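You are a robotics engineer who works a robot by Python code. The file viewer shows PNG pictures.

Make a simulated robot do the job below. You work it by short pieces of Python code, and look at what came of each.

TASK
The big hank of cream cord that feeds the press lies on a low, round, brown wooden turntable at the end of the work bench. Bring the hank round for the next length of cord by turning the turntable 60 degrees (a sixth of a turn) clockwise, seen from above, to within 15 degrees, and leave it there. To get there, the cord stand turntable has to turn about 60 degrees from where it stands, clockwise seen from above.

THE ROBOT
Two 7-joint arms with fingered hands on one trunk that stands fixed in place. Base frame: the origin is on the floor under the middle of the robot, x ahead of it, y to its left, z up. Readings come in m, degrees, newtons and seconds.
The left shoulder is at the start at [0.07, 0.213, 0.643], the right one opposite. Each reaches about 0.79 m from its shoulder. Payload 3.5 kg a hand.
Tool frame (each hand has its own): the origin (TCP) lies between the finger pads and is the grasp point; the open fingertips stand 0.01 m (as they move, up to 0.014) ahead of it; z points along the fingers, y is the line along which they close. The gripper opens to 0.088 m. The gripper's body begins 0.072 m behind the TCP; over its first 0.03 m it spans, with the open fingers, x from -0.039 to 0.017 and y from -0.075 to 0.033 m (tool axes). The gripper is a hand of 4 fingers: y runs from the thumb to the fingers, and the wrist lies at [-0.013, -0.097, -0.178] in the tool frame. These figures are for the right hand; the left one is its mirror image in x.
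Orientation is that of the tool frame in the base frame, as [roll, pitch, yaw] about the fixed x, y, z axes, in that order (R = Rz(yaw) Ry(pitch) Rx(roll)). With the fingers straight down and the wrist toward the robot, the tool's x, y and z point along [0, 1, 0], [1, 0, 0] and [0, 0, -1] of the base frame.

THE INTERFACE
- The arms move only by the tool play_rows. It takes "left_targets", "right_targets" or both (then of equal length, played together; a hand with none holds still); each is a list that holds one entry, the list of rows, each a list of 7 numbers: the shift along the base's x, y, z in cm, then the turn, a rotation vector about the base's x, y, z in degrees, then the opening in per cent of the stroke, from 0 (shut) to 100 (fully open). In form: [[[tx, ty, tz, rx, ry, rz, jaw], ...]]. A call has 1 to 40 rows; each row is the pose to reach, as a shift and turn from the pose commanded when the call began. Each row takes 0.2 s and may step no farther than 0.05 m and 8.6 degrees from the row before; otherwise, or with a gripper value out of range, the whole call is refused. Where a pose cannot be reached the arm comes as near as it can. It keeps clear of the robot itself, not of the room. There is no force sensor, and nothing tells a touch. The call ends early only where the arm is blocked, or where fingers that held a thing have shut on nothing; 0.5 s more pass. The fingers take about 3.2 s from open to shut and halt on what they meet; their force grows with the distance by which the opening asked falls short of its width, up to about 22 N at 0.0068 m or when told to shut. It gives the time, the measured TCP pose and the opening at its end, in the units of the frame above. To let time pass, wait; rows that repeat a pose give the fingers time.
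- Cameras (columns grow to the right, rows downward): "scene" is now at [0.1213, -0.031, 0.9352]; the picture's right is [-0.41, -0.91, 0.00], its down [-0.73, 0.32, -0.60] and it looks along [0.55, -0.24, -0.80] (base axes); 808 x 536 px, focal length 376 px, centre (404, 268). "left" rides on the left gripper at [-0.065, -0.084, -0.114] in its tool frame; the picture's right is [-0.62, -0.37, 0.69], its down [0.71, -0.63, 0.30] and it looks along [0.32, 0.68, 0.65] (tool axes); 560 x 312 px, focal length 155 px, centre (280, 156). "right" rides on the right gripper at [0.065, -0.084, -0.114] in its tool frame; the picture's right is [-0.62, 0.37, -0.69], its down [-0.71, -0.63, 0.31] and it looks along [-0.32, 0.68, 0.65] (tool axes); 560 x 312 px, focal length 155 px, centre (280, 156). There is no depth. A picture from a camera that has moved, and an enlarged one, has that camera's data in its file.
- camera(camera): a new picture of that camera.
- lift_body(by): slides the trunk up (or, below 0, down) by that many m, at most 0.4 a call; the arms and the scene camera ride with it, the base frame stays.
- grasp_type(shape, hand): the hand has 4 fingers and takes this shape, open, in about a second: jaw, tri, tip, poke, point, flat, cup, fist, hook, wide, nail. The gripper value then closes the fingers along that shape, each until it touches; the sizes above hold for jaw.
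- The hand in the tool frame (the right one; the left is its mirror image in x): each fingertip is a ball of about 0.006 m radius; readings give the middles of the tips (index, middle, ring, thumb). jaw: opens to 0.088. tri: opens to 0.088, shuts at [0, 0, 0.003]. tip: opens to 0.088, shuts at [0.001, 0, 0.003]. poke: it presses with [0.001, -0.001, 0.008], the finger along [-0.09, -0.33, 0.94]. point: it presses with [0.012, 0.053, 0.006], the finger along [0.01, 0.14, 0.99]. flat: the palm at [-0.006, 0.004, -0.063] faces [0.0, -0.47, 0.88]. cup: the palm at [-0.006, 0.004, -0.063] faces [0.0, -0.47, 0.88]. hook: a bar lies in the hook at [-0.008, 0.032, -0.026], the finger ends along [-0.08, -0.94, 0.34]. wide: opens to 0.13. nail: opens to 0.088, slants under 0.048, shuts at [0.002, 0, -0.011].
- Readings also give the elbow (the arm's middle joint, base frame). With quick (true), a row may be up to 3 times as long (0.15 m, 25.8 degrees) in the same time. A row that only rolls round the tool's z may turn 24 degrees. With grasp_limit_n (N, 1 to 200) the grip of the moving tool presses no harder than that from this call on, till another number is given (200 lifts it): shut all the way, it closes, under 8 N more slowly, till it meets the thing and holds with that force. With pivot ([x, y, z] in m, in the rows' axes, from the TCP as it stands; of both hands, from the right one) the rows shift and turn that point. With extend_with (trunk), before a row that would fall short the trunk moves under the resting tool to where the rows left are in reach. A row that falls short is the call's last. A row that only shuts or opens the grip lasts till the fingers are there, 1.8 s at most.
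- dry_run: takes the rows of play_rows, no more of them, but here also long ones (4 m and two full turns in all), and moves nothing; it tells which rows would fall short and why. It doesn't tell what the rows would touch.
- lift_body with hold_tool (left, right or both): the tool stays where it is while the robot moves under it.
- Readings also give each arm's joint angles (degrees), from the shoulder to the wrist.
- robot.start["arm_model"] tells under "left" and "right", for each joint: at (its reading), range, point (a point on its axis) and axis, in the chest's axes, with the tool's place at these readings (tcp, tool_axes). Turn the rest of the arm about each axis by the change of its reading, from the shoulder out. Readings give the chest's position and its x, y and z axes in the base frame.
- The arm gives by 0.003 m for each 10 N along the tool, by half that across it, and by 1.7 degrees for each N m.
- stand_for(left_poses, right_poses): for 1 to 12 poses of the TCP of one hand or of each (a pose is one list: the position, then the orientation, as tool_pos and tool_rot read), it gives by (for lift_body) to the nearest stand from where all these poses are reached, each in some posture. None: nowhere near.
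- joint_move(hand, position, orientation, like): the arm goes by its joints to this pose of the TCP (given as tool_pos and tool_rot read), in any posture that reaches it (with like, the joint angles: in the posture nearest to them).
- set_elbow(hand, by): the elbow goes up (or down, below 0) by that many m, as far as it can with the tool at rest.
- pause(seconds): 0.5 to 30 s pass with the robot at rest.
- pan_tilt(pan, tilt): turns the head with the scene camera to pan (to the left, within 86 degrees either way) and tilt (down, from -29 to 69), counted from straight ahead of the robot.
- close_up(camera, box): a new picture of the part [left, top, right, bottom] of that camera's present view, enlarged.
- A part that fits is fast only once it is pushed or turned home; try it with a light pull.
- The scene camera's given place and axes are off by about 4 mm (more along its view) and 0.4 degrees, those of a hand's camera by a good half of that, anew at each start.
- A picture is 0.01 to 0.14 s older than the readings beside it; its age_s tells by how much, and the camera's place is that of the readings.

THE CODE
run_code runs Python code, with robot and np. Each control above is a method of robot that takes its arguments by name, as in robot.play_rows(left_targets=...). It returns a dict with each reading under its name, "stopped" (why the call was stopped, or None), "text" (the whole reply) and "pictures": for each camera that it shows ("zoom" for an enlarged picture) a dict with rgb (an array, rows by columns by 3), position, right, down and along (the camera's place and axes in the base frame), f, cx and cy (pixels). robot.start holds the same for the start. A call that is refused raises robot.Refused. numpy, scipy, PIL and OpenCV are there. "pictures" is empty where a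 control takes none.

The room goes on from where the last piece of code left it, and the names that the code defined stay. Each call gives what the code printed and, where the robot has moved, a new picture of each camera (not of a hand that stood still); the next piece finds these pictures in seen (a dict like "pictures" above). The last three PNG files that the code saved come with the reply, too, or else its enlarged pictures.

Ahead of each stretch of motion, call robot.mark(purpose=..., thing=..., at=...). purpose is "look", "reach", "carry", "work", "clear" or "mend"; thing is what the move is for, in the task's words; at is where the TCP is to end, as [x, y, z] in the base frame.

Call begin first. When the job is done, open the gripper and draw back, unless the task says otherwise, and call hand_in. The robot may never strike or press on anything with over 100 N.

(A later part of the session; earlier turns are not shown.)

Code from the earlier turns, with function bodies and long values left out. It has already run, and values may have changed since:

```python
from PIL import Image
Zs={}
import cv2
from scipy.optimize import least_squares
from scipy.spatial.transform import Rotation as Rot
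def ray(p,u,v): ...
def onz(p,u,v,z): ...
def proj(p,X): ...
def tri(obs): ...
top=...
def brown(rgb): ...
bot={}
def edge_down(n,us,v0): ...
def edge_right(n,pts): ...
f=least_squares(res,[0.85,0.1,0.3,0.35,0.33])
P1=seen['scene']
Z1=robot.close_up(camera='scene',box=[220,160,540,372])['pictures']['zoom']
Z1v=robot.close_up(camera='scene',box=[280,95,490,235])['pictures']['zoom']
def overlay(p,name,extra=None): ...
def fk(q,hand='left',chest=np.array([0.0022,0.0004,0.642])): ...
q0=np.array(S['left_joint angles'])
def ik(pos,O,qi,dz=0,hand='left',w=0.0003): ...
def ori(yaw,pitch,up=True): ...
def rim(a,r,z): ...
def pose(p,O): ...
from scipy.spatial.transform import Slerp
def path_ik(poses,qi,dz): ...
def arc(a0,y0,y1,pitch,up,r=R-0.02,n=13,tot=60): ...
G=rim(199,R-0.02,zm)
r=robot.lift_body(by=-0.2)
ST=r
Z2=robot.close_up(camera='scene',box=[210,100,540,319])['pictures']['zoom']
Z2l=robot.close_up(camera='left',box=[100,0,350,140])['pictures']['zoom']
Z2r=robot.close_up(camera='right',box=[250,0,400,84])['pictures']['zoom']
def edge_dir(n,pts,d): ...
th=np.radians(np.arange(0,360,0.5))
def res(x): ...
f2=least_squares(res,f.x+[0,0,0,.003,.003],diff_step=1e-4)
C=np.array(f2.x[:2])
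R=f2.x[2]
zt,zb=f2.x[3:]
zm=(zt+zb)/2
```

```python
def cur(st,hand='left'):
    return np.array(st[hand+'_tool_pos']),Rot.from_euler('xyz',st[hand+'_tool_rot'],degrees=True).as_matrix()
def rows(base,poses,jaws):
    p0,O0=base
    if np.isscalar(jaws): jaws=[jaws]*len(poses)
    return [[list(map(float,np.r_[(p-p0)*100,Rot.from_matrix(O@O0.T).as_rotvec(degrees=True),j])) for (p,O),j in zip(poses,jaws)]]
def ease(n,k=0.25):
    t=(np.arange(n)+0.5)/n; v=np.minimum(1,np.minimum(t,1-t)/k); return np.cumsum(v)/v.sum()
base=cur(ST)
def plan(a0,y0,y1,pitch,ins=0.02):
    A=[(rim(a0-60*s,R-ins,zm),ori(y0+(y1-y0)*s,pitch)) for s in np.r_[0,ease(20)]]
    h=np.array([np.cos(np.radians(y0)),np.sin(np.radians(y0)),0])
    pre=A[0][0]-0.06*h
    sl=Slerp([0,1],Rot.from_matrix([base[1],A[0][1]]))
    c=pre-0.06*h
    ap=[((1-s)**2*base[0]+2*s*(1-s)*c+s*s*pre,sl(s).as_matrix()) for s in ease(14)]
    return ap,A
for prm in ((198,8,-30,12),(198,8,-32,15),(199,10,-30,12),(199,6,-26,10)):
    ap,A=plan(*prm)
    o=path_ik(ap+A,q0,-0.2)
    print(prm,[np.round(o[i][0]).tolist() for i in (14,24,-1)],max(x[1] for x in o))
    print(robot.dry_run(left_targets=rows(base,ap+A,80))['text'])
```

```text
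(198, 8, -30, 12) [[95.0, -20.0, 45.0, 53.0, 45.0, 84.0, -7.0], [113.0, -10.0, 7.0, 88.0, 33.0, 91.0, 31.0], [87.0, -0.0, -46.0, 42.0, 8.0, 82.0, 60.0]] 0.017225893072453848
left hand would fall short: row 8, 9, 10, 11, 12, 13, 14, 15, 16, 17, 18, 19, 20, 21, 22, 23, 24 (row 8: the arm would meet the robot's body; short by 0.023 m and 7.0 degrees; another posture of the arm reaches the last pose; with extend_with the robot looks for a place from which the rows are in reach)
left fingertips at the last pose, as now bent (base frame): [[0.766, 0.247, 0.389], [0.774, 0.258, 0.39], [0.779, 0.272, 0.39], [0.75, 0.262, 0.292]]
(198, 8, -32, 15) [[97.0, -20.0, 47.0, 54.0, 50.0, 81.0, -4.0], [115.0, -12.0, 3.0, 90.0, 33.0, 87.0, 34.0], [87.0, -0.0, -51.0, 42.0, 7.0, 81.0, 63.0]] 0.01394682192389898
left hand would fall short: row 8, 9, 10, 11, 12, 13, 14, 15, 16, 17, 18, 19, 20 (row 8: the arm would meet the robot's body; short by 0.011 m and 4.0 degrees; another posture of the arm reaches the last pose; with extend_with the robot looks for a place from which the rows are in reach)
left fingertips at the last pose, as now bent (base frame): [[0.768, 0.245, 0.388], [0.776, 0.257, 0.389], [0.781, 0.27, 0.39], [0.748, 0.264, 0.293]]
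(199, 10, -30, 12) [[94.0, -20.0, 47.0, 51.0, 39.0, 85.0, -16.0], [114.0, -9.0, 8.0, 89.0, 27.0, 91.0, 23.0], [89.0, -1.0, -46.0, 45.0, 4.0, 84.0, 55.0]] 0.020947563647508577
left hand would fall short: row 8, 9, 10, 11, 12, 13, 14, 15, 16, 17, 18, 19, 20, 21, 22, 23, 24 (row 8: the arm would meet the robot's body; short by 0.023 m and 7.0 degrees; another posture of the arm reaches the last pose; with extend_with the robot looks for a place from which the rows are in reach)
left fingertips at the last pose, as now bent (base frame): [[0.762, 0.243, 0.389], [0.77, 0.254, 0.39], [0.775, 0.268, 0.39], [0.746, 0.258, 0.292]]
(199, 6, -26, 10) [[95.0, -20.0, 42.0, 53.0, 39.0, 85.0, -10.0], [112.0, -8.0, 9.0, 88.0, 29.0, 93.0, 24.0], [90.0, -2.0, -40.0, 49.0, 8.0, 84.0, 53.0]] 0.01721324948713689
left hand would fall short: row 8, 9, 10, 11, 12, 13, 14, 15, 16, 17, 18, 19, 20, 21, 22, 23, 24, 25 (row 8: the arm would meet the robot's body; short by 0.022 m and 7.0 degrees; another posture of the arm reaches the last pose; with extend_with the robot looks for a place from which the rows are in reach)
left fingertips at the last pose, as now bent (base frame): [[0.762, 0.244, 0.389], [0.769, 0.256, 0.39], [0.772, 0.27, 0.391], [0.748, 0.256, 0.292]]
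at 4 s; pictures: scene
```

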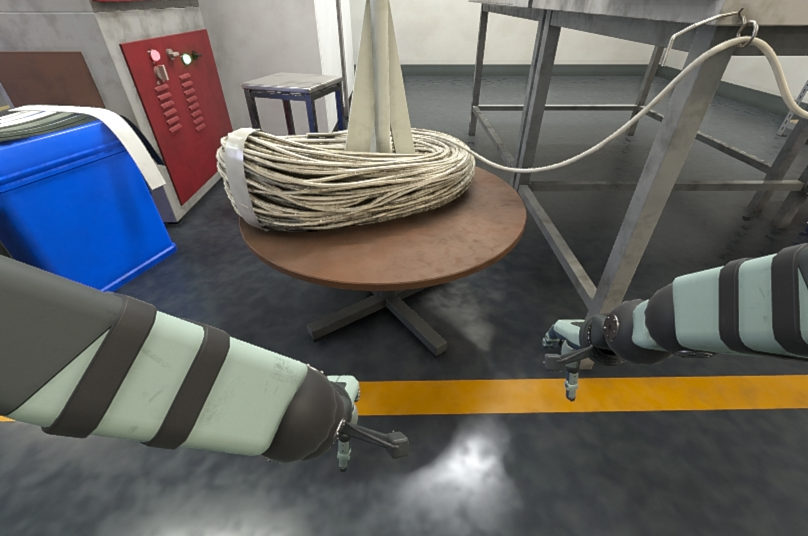

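```python
def plan(a0,y0,y1,pitch,ins=0.02,back=0.05,cb=0.03,tot=60):
    A=[(rim(a0-tot*s,R-ins,zm),ori(y0+(y1-y0)*s,pitch)) for s in np.r_[0,ease(20)]]
    h=np.array([np.cos(np.radians(y0)),np.sin(np.radians(y0)),0])
    pre=A[0][0]-back*h
    sl=Slerp([0,1],Rot.from_matrix([base[1],A[0][1]]))
    c=pre-cb*h+np.array([0,0.01,0])
    ap=[((1-s)**2*base[0]+2*s*(1-s)*c+s*s*pre,sl(s).as_matrix()) for s in ease(14)]
    return ap,A
for prm in ((198,0,-30,15),(198,0,-30,20),(195,0,-30,15),(195,-5,-30,15),(192,0,-32,15),(192,-5,-32,15),(192,-5,-32,20),(190,-10,-30,15),(195,-15,-30,15)):
    ap,A=plan(*prm)
    o=path_ik(ap+A,q0,-0.2)
    print(prm,[np.round(o[i][0]).tolist() for i in (7,13,14,24,-1)],round(max(x[1] for x in o),4))
    print('   ',robot.dry_run(left_targets=rows(base,ap+A,80))['text'].split('\n')[0])
```

```text
(198, 0, -30, 15) [[130.0, -20.0, 43.0, 99.0, 67.0, 43.0, 37.0], [98.0, -17.0, 52.0, 69.0, 78.0, 91.0, 24.0], [102.0, -20.0, 37.0, 61.0, 49.0, 78.0, 8.0], [114.0, -15.0, -2.0, 90.0, 32.0, 88.0, 40.0], [88.0, -2.0, -50.0, 45.0, 9.0, 81.0, 63.0]] 0.0001
    left hand would fall short: row 11, 12, 13, 14 (row 11: the arm would meet the robot's body; short by 0.005 m and 3.0 degrees; another posture of the arm reaches the last pose; with extend_with the robot looks for a place from which the rows are in reach)
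(198, 0, -30, 20) [[132.0, -20.0, 42.0, 99.0, 62.0, 39.0, 34.0], [103.0, -19.0, 48.0, 71.0, 81.0, 80.0, 30.0], [105.0, -20.0, 38.0, 64.0, 52.0, 72.0, 10.0], [117.0, -19.0, -6.0, 93.0, 26.0, 82.0, 40.0], [92.0, -2.0, -54.0, 49.0, -13.0, 79.0, 47.0]] 0.0
    every row is in reach
(195, 0, -30, 15) [[132.0, -20.0, 41.0, 102.0, 66.0, 43.0, 40.0], [98.0, -10.0, 57.0, 75.0, 77.0, 97.0, 19.0], [103.0, -19.0, 37.0, 65.0, 56.0, 79.0, 15.0], [113.0, -15.0, -4.0, 88.0, 36.0, 88.0, 47.0], [84.0, 3.0, -51.0, 34.0, 10.0, 76.0, 65.0]] 0.0013
    left hand would fall short: row 11, 12, 13, 14 (row 11: the arm would meet the robot's body; short by 0.01 m and 6.0 degrees; another posture of the arm reaches the last pose; with extend_with the robot looks for a place from which the rows are in reach)
(195, -5, -30, 15) [[134.0, -20.0, 37.0, 106.0, 59.0, 45.0, 40.0], [102.0, -13.0, 48.0, 77.0, 81.0, 92.0, 33.0], [106.0, -20.0, 30.0, 69.0, 52.0, 77.0, 20.0], [112.0, -17.0, -9.0, 88.0, 33.0, 88.0, 49.0], [84.0, 3.0, -51.0, 34.0, 10.0, 76.0, 65.0]] 0.0001
    every row is in reach
(192, 0, -32, 15) [[133.0, -20.0, 39.0, 106.0, 65.0, 44.0, 42.0], [96.0, -6.0, 60.0, 79.0, 79.0, 101.0, 19.0], [104.0, -16.0, 38.0, 69.0, 58.0, 81.0, 17.0], [111.0, -16.0, -10.0, 87.0, 35.0, 88.0, 50.0], [79.0, 13.0, -51.0, 11.0, -0.0, 66.0, 58.0]] 0.0083
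    left hand would fall short: row 10, 11, 12, 13, 14, 34, 35 (row 10: the arm would meet the robot's body; short by 0.004 m and 2.0 degrees; no clear posture reaches the last pose from here; it does with the tool turned by [16.0, 15.0, 20.0] degrees about the base axes; with extend_with the robot looks for a place from which the rows are in reach)
(192, -5, -32, 15) [[136.0, -20.0, 35.0, 109.0, 58.0, 46.0, 42.0], [101.0, -8.0, 51.0, 82.0, 80.0, 97.0, 30.0], [107.0, -19.0, 29.0, 72.0, 57.0, 78.0, 27.0], [110.0, -17.0, -13.0, 86.0, 36.0, 88.0, 55.0], [79.0, 13.0, -51.0, 11.0, -0.0, 66.0, 58.0]] 0.0044
    left hand would fall short: row 34, 35 (row 34: the arm is stretched; short by 0.006 m and 0.0 degrees; no clear posture reaches the last pose from here; it does with the tool turned by [16.0, 15.0, 20.0] degrees about the base axes; with extend_with the robot looks for a place from which the rows are in reach)
(192, -5, -32, 20) [[137.0, -18.0, 35.0, 109.0, 53.0, 43.0, 37.0], [106.0, -10.0, 48.0, 85.0, 81.0, 87.0, 35.0], [111.0, -20.0, 28.0, 75.0, 55.0, 71.0, 27.0], [114.0, -20.0, -23.0, 91.0, -3.0, 84.0, 27.0], [80.0, 13.0, -57.0, 11.0, -1.0, 64.0, 62.0]] 0.0009
    every row is in reach
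(190, -10, -30, 15) [[136.0, -14.0, 34.0, 112.0, 52.0, 53.0, 35.0], [105.0, -8.0, 42.0, 86.0, 81.0, 95.0, 41.0], [110.0, -20.0, 22.0, 77.0, 53.0, 79.0, 33.0], [108.0, -18.0, -18.0, 84.0, 34.0, 89.0, 58.0], [79.0, 13.0, -50.0, 11.0, -0.0, 63.0, 57.0]] 0.0071
    left hand would fall short: row 33, 34, 35 (row 33: the arm is stretched; short by 0.004 m and 0.0 degrees; no clear posture reaches the last pose from here; it does with the tool turned by [15.0, 16.0, 20.0] degrees about the base axes; with extend_with the robot looks for a place from which the rows are in reach)
(195, -15, -30, 15) [[135.0, -12.0, 34.0, 110.0, 45.0, 53.0, 27.0], [113.0, -15.0, 29.0, 89.0, 52.0, 89.0, 29.0], [111.0, -20.0, 18.0, 77.0, 28.0, 78.0, 15.0], [111.0, -20.0, -19.0, 88.0, 13.0, 90.0, 40.0], [86.0, 3.0, -50.0, 35.0, 1.0, 76.0, 57.0]] 0.0
    every row is in reach
at 4 s; pictures: scene
```

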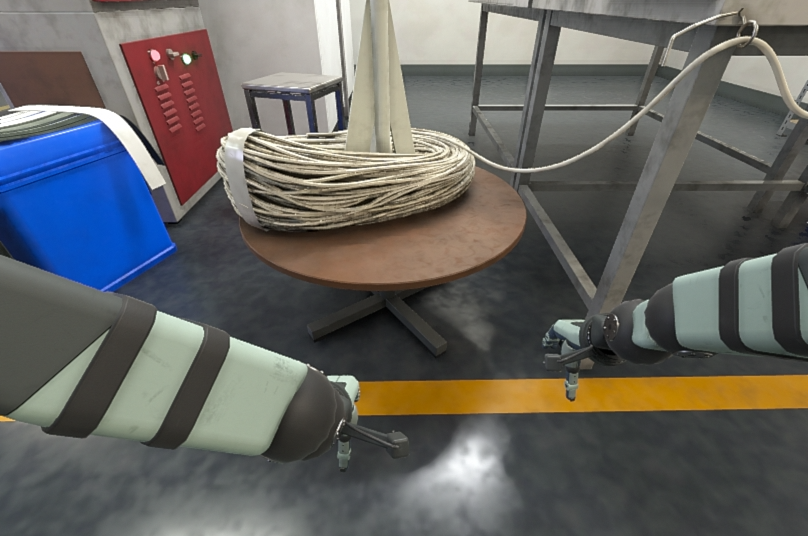

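```python
a0,y0,y1,pitch,ins=197,-4,-30,17,0.022
A=[(rim(a0-60*s,R-ins,zm),ori(y0+(y1-y0)*s,pitch)) for s in np.r_[0,ease(20)]]
G,OG=A[0]
h=np.array([np.cos(np.radians(y0-8)),np.sin(np.radians(y0-8)),0])
c=G-0.11*h
sl=Slerp([0,1],Rot.from_matrix([base[1],OG]))
ap=[((1-s)**2*base[0]+2*s*(1-s)*c+s*s*G,sl(min(1,s/0.92)).as_matrix()) for s in ease(18,0.35)]
for p,O in ap[-9:]:
    tips=np.array([[-0.005,.042,.002],[.023,.042,0],[0,-.042,0]])@O.T+p
    print(np.round(p,3),'tips r-R',np.round(np.hypot(*(tips[:,:2]-C).T)-R,3),'z',np.round(tips[:,2],3))
d=robot.dry_run(left_targets=rows(base,ap+A[1:],82));print(d['text'])
if d['text'].startswith('every row'):
    robot.mark(purpose="reach",thing="rim of the turntable",at=G.tolist())
    r=robot.play_rows(left_targets=rows(base,ap,list(np.linspace(99,82,18))))
    print(r['text']);print(pose(G,OG))
```

```text
[ 0.595 -0.017  0.329] tips r-R [0.037 0.033 0.094] z [0.358 0.359 0.299]
[ 0.616 -0.026  0.334] tips r-R [0.021 0.017 0.071] z [0.366 0.367 0.3  ]
[ 0.637 -0.033  0.337] tips r-R [0.007 0.001 0.048] z [0.372 0.373 0.3  ]
[ 0.654 -0.039  0.339] tips r-R [-0.005 -0.011  0.028] z [0.376 0.377 0.301]
[ 0.668 -0.043  0.34 ] tips r-R [-0.014 -0.021  0.012] z [0.379 0.38  0.3  ]
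[ 0.679 -0.046  0.341] tips r-R [-0.022 -0.029  0.001] z [0.38  0.381 0.3  ]
[ 0.686 -0.047  0.341] tips r-R [-0.028 -0.036 -0.005] z [0.38  0.381 0.301]
[ 0.69  -0.048  0.341] tips r-R [-0.032 -0.04  -0.009] z [0.38  0.381 0.301]
[ 0.692 -0.049  0.341] tips r-R [-0.033 -0.041 -0.011] z [0.38  0.381 0.301]
every row is in reach
left fingertips at the last pose, as now bent (base frame): [[0.775, 0.248, 0.388], [0.783, 0.259, 0.388], [0.787, 0.273, 0.389], [0.752, 0.267, 0.293]]
time: 9.0
left_tool_pos: [0.6922, -0.0499, 0.3408]
left_tool_rot: [107.1, -0.1, 86.1]
left_width: 0.0707
left_shape: jaw
left_fingertips: [[-0.0054, 0.0425, 0.0024], [0.0097, 0.042, 0.0036], [0.0227, 0.043, -0.0002], [0.0001, -0.0431, 0.0015]]
left_joint angles: [106.4, -18.1, 34.0, 68.5, 44.5, 76.0, 9.3]
left_elbow: [0.3422, 0.1077, 0.498]
right_tool_pos: [0.5238, -0.2507, 0.2862]
right_tool_rot: [-179.9, -0.1, 90.0]
right_width: 0.0877
right_shape: jaw
right_fingertips: [[0.0059, 0.0491, 0.0023], [-0.0095, 0.0501, 0.0029], [-0.0236, 0.0493, -0.0001], [0.0005, -0.0504, -0.0001]]
right_joint angles: [152.3, 7.7, -5.1, 116.3, -1.4, 1.4, -9.1]
right_elbow: [0.2306, -0.256, 0.687]
left joints allow a turn about the tool's z of: [10.0, -160.0]
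trunk travel left (down, up): [-0.006, 0.834]
chest position: [0.0019, 0.0, 0.4417]
chest axes: [[1.0, 0.0, -0.0034], [0.0, 1.0, 0.0011], [0.0034, -0.0011, 1.0]]
head pan, tilt: [-0.1, 36.0]
[0.6919224645277232, -0.048777797029917074, 0.3408406963987878, 107.0, 0.0, 86.0]
at 9 s; pictures: scene, left
```

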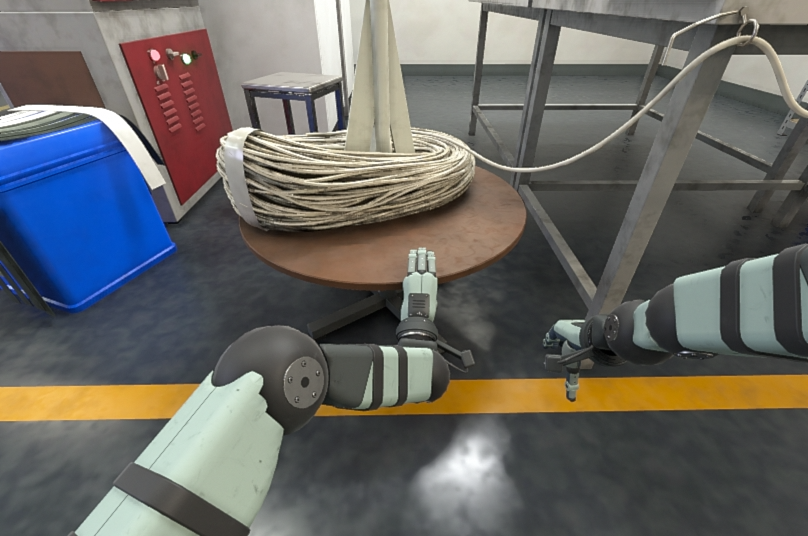

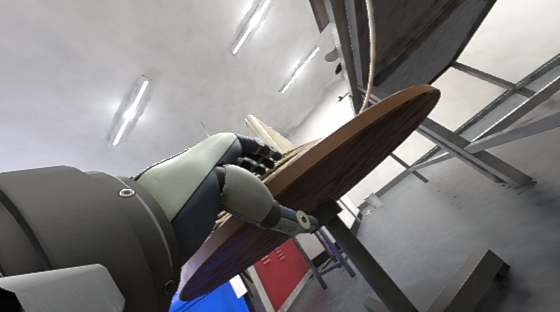

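```python
Z3l=robot.close_up(camera='left',box=[160,70,460,238])['pictures']['zoom']
overlay(Z3l,'o1.png')
Z3=robot.close_up(camera='scene',box=[360,220,510,320])['pictures']['zoom']
Image.fromarray(Z3['rgb']).save('o2.png')
```

```text
at 9 s; pictures: o1.png, o2.png
```

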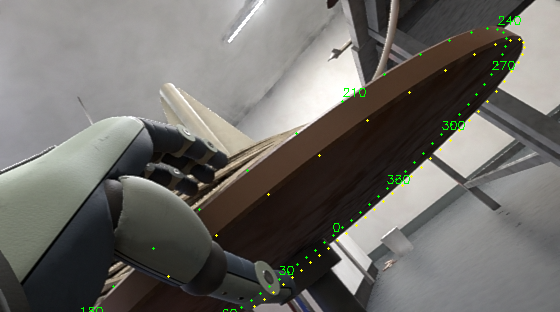

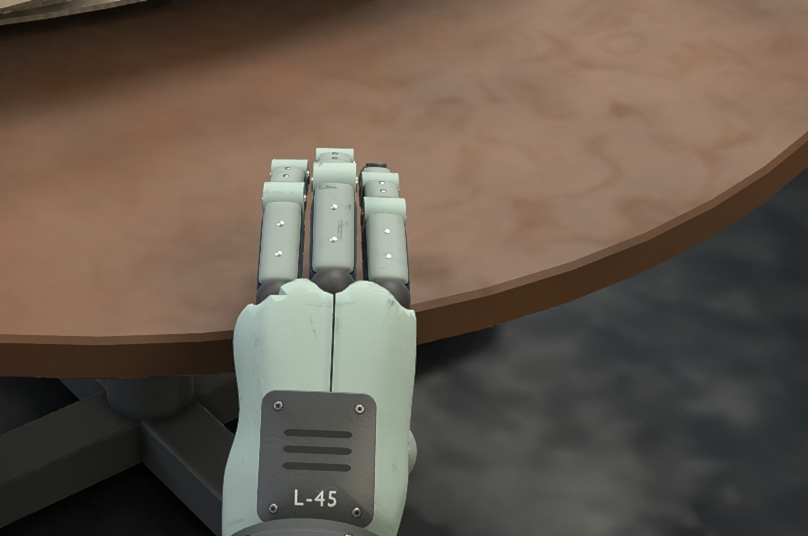

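```python
robot.mark(purpose="reach",thing="rim of the turntable",at=G.tolist())
r=robot.play_rows(left_targets=[[[0,0,0,0,0,0,0]]],grasp_limit_n=15)
print(r['text'])
Z4l=robot.close_up(camera='left',box=[200,120,360,210])['pictures']['zoom']
print(robot.dry_run(left_targets=rows(A[0],A[1:],0))['text'])
```

```text
time: 11.9
left_tool_pos: [0.6918, -0.0495, 0.3404]
left_tool_rot: [106.8, -0.3, 86.2]
left_width: 0.0155
left_shape: jaw
left_fingertips: [[-0.0054, 0.013, 0.0031], [0.0083, 0.0138, 0.0034], [0.0236, 0.0138, -0.0004], [-0.0002, -0.0123, 0.0022]]
left_joint angles: [106.4, -18.2, 33.8, 68.4, 44.5, 76.1, 9.2]
left_elbow: [0.3422, 0.1077, 0.498]
right_tool_pos: [0.5238, -0.2506, 0.2862]
right_tool_rot: [-179.9, -0.1, 90.0]
right_width: 0.0877
right_shape: jaw
right_fingertips: [[0.0059, 0.0491, 0.0023], [-0.0095, 0.0501, 0.0029], [-0.0236, 0.0493, -0.0001], [0.0005, -0.0504, -0.0001]]
right_joint angles: [152.3, 7.7, -5.1, 116.3, -1.4, 1.4, -9.1]
right_elbow: [0.2328, -0.2528, 0.6868]
left joints allow a turn about the tool's z of: [10.0, -160.0]
trunk travel left (down, up): [-0.006, 0.834]
chest position: [0.0018, 0.0, 0.4417]
chest axes: [[1.0, 0.0001, -0.0031], [-0.0001, 1.0, 0.0011], [0.0031, -0.0011, 1.0]]
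head pan, tilt: [-0.1, 36.0]
every row is in reach
left fingertips at the last pose, as now bent (base frame): [[0.767, 0.252, 0.353], [0.775, 0.264, 0.354], [0.778, 0.278, 0.354], [0.762, 0.261, 0.328]]
at 12 s; pictures: scene, left, 080_zoom.png
```

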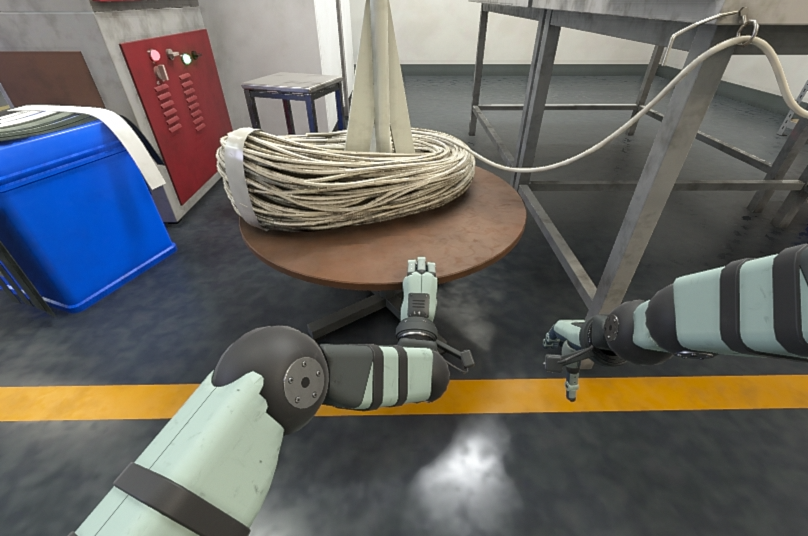

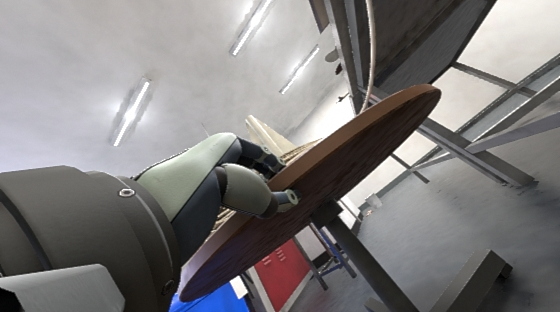

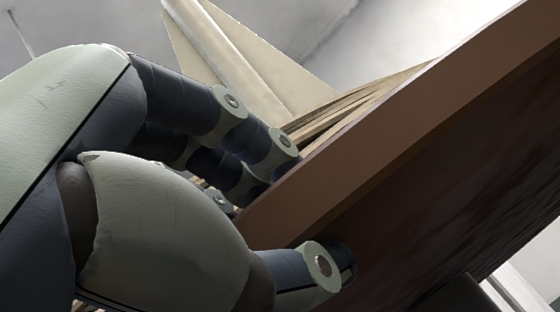

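```python
def arcpose(deg): return (rim(a0-deg,R-ins,zm),ori(y0+(y1-y0)*deg/60,pitch))
robot.mark(purpose="work",thing="turntable, 60 degrees clockwise",at=arcpose(60)[0].tolist())
seg=[arcpose(30*s) for s in ease(13,0.3)]
r=robot.play_rows(left_targets=rows(arcpose(0),seg,0))
print(r['text']);print(pose(*seg[-1]))
Z5=robot.close_up(camera='scene',box=[210,100,540,319])['pictures']['zoom']
```

```text
time: 15.0
left_tool_pos: [0.6878, 0.1147, 0.3422]
left_tool_rot: [106.7, -0.2, 73.0]
left_width: 0.0143
left_shape: jaw
left_fingertips: [[-0.0055, 0.0143, 0.0033], [0.0083, 0.0138, 0.0034], [0.0236, 0.0138, -0.0004], [-0.0002, -0.0123, 0.0022]]
left_joint angles: [115.1, -17.9, -9.5, 90.3, 18.4, 86.3, 35.0]
left_elbow: [0.3377, 0.1234, 0.536]
right_tool_pos: [0.5242, -0.2508, 0.2863]
right_tool_rot: [-179.9, -0.1, 90.0]
right_width: 0.0877
right_shape: jaw
right_fingertips: [[0.0059, 0.0491, 0.0023], [-0.0095, 0.0501, 0.0029], [-0.0236, 0.0493, -0.0001], [0.0005, -0.0504, -0.0001]]
right_joint angles: [152.2, 7.7, -5.1, 116.3, -1.4, 1.4, -9.2]
right_elbow: [0.2328, -0.2528, 0.6868]
left joints allow a turn about the tool's z of: [0.0, -120.0]
trunk travel left (down, up): [-0.006, 0.834]
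chest position: [0.0021, 0.0002, 0.442]
chest axes: [[1.0, -0.0001, -0.0038], [0.0001, 1.0, 0.0007], [0.0038, -0.0007, 1.0]]
head pan, tilt: [-0.1, 36.0]
[0.6861860209005726, 0.11549245562033364, 0.3408406963987878, 107.00000000000001, 0.0, 73.00000000000001]
at 15 s; pictures: scene, left, 084_zoom.png
```

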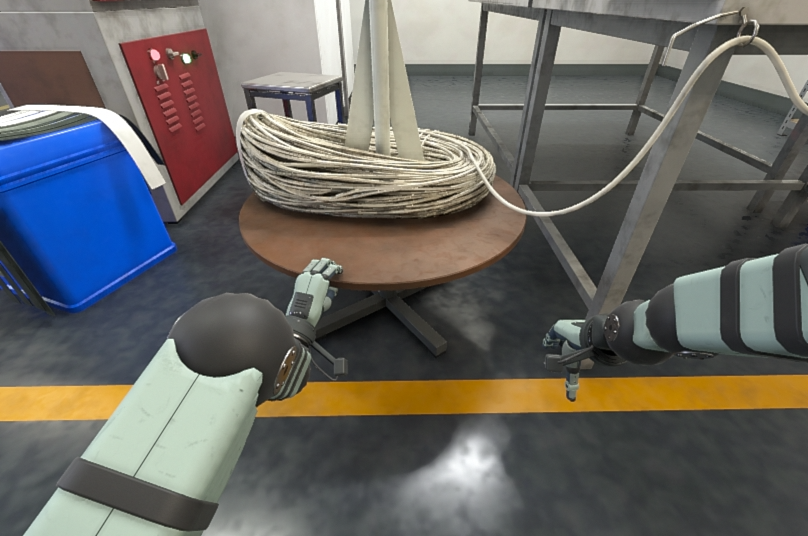

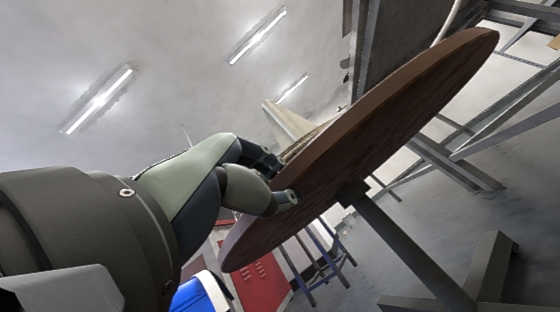

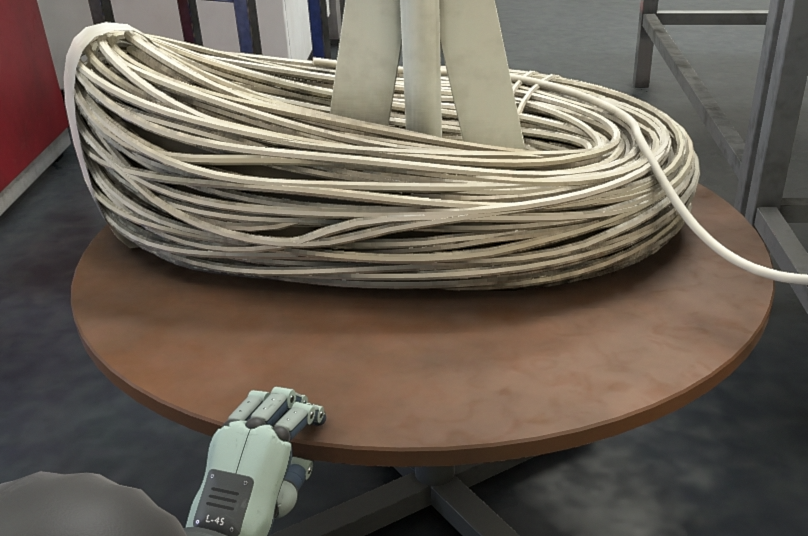

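```python
angs=np.arange(110,290,0.25);rads=np.arange(0.235,0.33,0.0015)
def polar(p):
    AA,RR=np.meshgrid(np.radians(angs),rads)
    X=np.stack([C[0]+RR*np.cos(AA),C[1]+RR*np.sin(AA),np.full_like(AA,zt+0.002)],-1).reshape(-1,3)
    U=proj(p,X).reshape(*AA.shape,2).astype(np.float32)
    im=cv2.remap(p['rgb'],U[...,0],U[...,1],cv2.INTER_LINEAR)
    m=cv2.erode((brown(im)>0.12).astype(np.uint8),np.ones((7,7),np.uint8)).astype(np.float32)
    g=np.log(im.astype(np.float32)[...,1:].sum(2)+5)
    bl=lambda s:cv2.GaussianBlur(g*m,(0,0),s)/(cv2.GaussianBlur(m,(0,0),s)+1e-6)
    return im,np.clip(bl(1.2)-bl(5),-.04,.04)*m,m
def turn(pa,pb):
    _,a,ma=polar(pa);_,b,mb=polar(pb);out=[]
    for k in range(0,360):
        n=a.shape[1]-k;m=ma[:,k:]*mb[:,:n];x=a[:,k:]*m;y=b[:,:n]*m
        out.append((x*y).sum()/np.sqrt((x*x).sum()*(y*y).sum()+1e-12))
    out=np.array(out);k=out.argmax();o2=out.copy();o2[max(0,k-12):k+12]=-1
    return k*0.25,round(float(out[k]),2),'next',o2.argmax()*0.25,round(float(o2.max()),2)
print(turn(Z2,Z5))
seg=[arcpose(30+30*s) for s in ease(14,0.35)]
print(robot.dry_run(left_targets=rows(arcpose(30),seg,0))['text'])
```

```text
(np.float64(29.5), 0.46, 'next', np.float64(24.5), 0.2)
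every row is in reach
left fingertips at the last pose, as now bent (base frame): [[0.767, 0.252, 0.353], [0.775, 0.264, 0.354], [0.778, 0.277, 0.354], [0.762, 0.261, 0.328]]
at 15 s; pictures: scene
```

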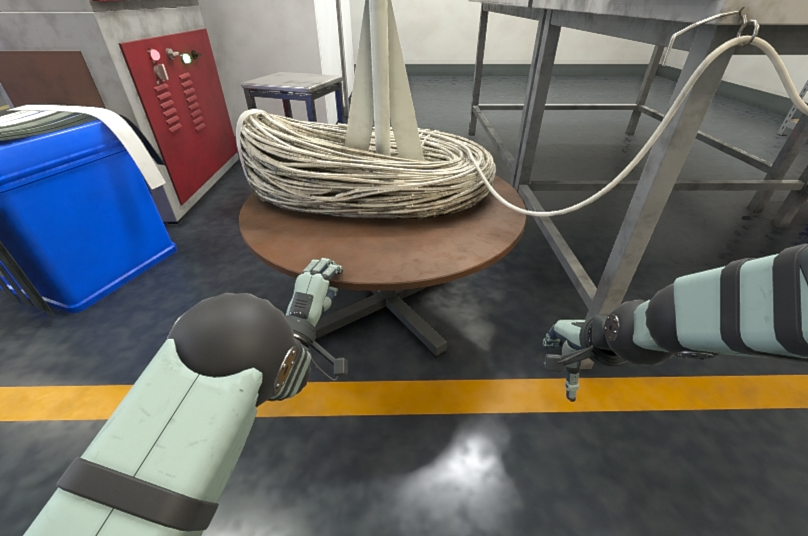

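```python
robot.mark(purpose="work",thing="turntable, 60 degrees clockwise",at=arcpose(60)[0].tolist())
r=robot.play_rows(left_targets=rows(arcpose(30),seg,0))
print(r['text']);print(pose(*seg[-1]))
Z6=robot.close_up(camera='scene',box=[210,100,540,319])['pictures']['zoom']
print(turn(Z2,Z6),turn(Z5,Z6))
```

```text
time: 18.4
left_tool_pos: [0.7621, 0.257, 0.3426]
left_tool_rot: [106.8, -0.3, 59.6]
left_width: 0.0142
left_shape: jaw
left_fingertips: [[-0.0054, 0.0132, 0.0032], [0.0094, 0.0129, 0.0032], [0.0221, 0.0117, 0.0003], [-0.0006, -0.0144, 0.0023]]
left_joint angles: [88.9, -1.1, -51.9, 43.7, 0.2, 79.7, 56.8]
left_elbow: [0.3676, 0.229, 0.423]
right_tool_pos: [0.5242, -0.2508, 0.2863]
right_tool_rot: [-179.9, 0.0, 90.0]
right_width: 0.0877
right_shape: jaw
right_fingertips: [[0.0059, 0.0491, 0.0023], [-0.0095, 0.0501, 0.0029], [-0.0236, 0.0493, -0.0001], [0.0005, -0.0504, -0.0001]]
right_joint angles: [152.2, 7.7, -5.2, 116.3, -1.4, 1.3, -9.2]
right_elbow: [0.2316, -0.255, 0.6882]
left joints allow a turn about the tool's z of: [20.0, -190.0]
trunk travel left (down, up): [-0.006, 0.834]
chest position: [0.0022, 0.0005, 0.4419]
chest axes: [[1.0, -0.0001, -0.004], [0.0001, 1.0, 0.0], [0.004, 0.0, 1.0]]
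head pan, tilt: [-0.1, 36.0]
[0.7633532413172082, 0.26062288931511396, 0.3408406963987878, 107.00000000000001, 0.0, 60.00000000000001]
(np.float64(58.5), 0.26, 'next', np.float64(0.25), 0.1) (np.float64(28.75), 0.48, 'next', np.float64(50.25), 0.15)
at 19 s; pictures: scene, left, 089_zoom.png
```

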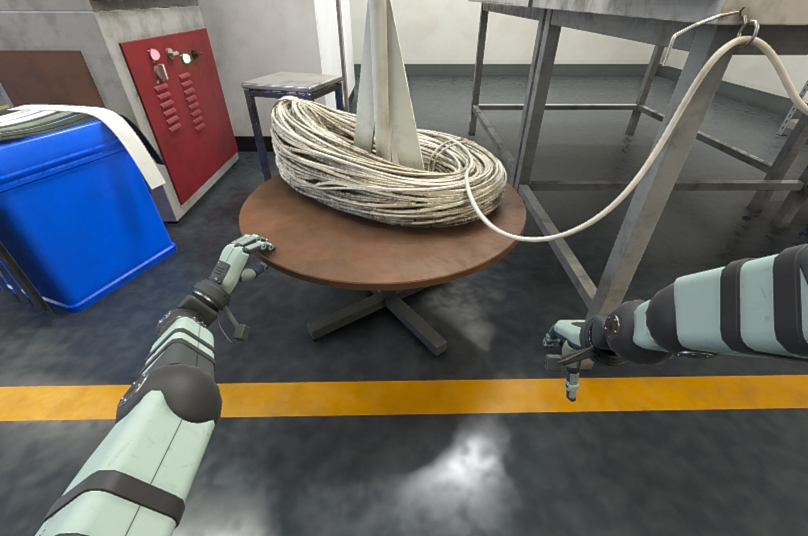

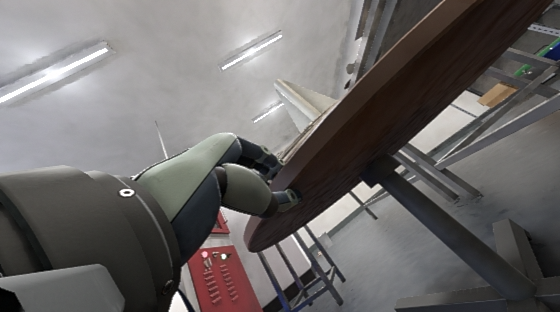

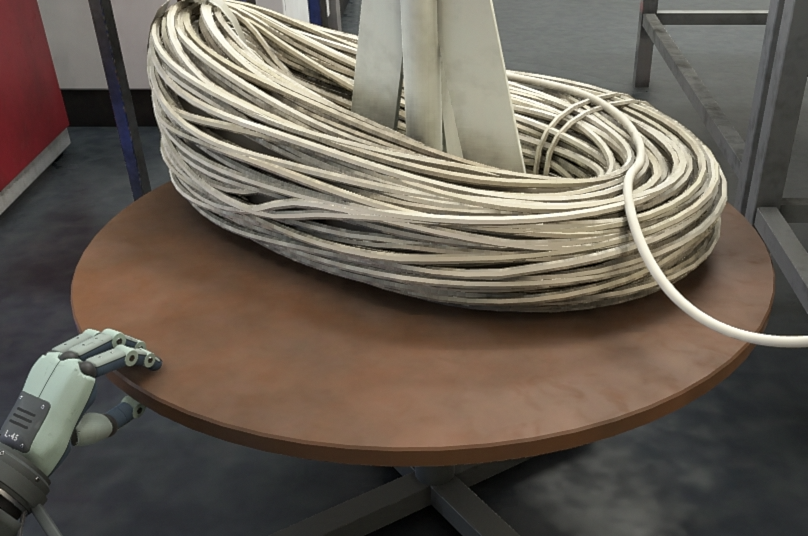

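```python
E,OE=arcpose(60)
dv=np.array([-0.12,0.035,0.0])
back=[(E,OE)]+[(E+dv*s,OE) for s in ease(8,0.35)]
rw=rows((E,OE),back,[70]+list(np.linspace(74,100,8)))
d=robot.dry_run(left_targets=rw);print(d['text'])
if d['text'].startswith('every row'):
    robot.mark(purpose="clear",thing="rim of the turntable",at=(E+dv).tolist())
    r=robot.play_rows(left_targets=rw)
    print(r['text'])
    Z7=robot.close_up(camera='scene',box=[210,100,540,319])['pictures']['zoom']
    print(turn(Z2,Z7),turn(Z5,Z7),turn(Z6,Z7))
```

```text
every row is in reach
left fingertips at the last pose, as now bent (base frame): [[0.647, 0.287, 0.353], [0.654, 0.299, 0.353], [0.657, 0.312, 0.353], [0.641, 0.295, 0.327]]
time: 22.1
left_tool_pos: [0.6441, 0.2943, 0.3424]
left_tool_rot: [106.9, -0.1, 60.0]
left_width: 0.0845
left_shape: jaw
left_fingertips: [[-0.0051, 0.0458, 0.0027], [0.0085, 0.0501, 0.0033], [0.0221, 0.0502, 0.0004], [-0.0004, -0.0509, 0.0013]]
left_joint angles: [97.2, -10.1, -53.9, 85.5, -1.6, 108.9, 58.1]
left_elbow: [0.3653, 0.1866, 0.46]
right_tool_pos: [0.5242, -0.2506, 0.2865]
right_tool_rot: [-179.9, 0.0, 90.0]
right_width: 0.0877
right_shape: jaw
right_fingertips: [[0.0059, 0.0491, 0.0023], [-0.0095, 0.0501, 0.0029], [-0.0236, 0.0493, -0.0001], [0.0005, -0.0504, -0.0001]]
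right_joint angles: [152.2, 7.7, -5.1, 116.2, -1.4, 1.3, -9.2]
right_elbow: [0.231, -0.2545, 0.6914]
left joints allow a turn about the tool's z of: [20.0, -300.0]
trunk travel left (down, up): [-0.006, 0.834]
chest position: [0.0019, 0.0005, 0.4419]
chest axes: [[1.0, 0.0, -0.0035], [0.0, 1.0, -0.0001], [0.0035, 0.0001, 1.0]]
head pan, tilt: [-0.1, 36.0]
(np.float64(58.5), 0.24, 'next', np.float64(79.75), 0.1) (np.float64(28.75), 0.48, 'next', np.float64(50.75), 0.14) (np.float64(0.25), 0.96, 'next', np.float64(3.25), 0.45)
at 22 s; pictures: scene, left, 093_zoom.png
```

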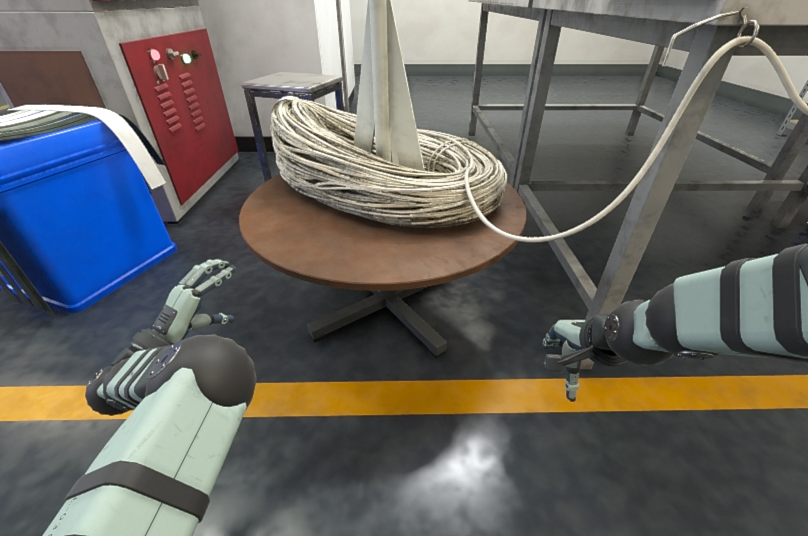

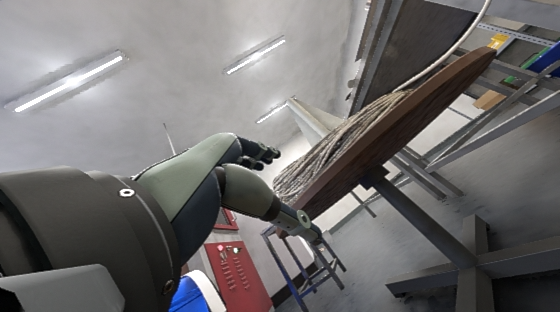

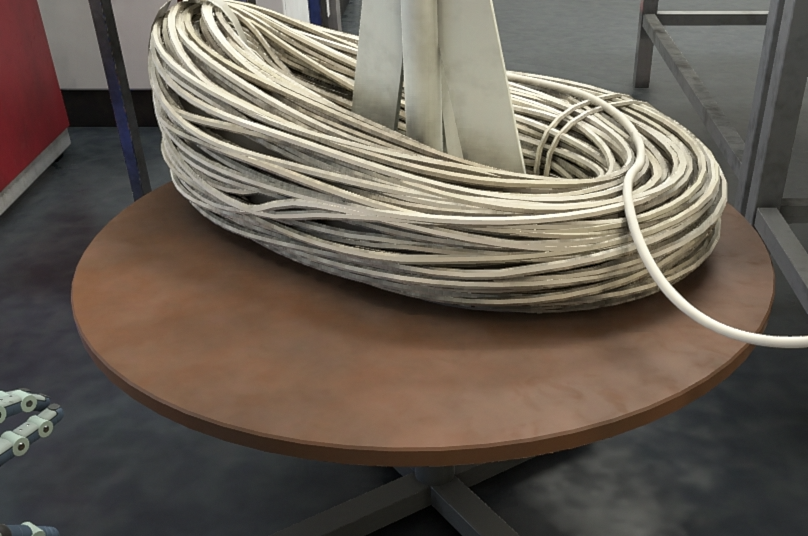

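Request:
hand_in()

```text
Handed in.
```

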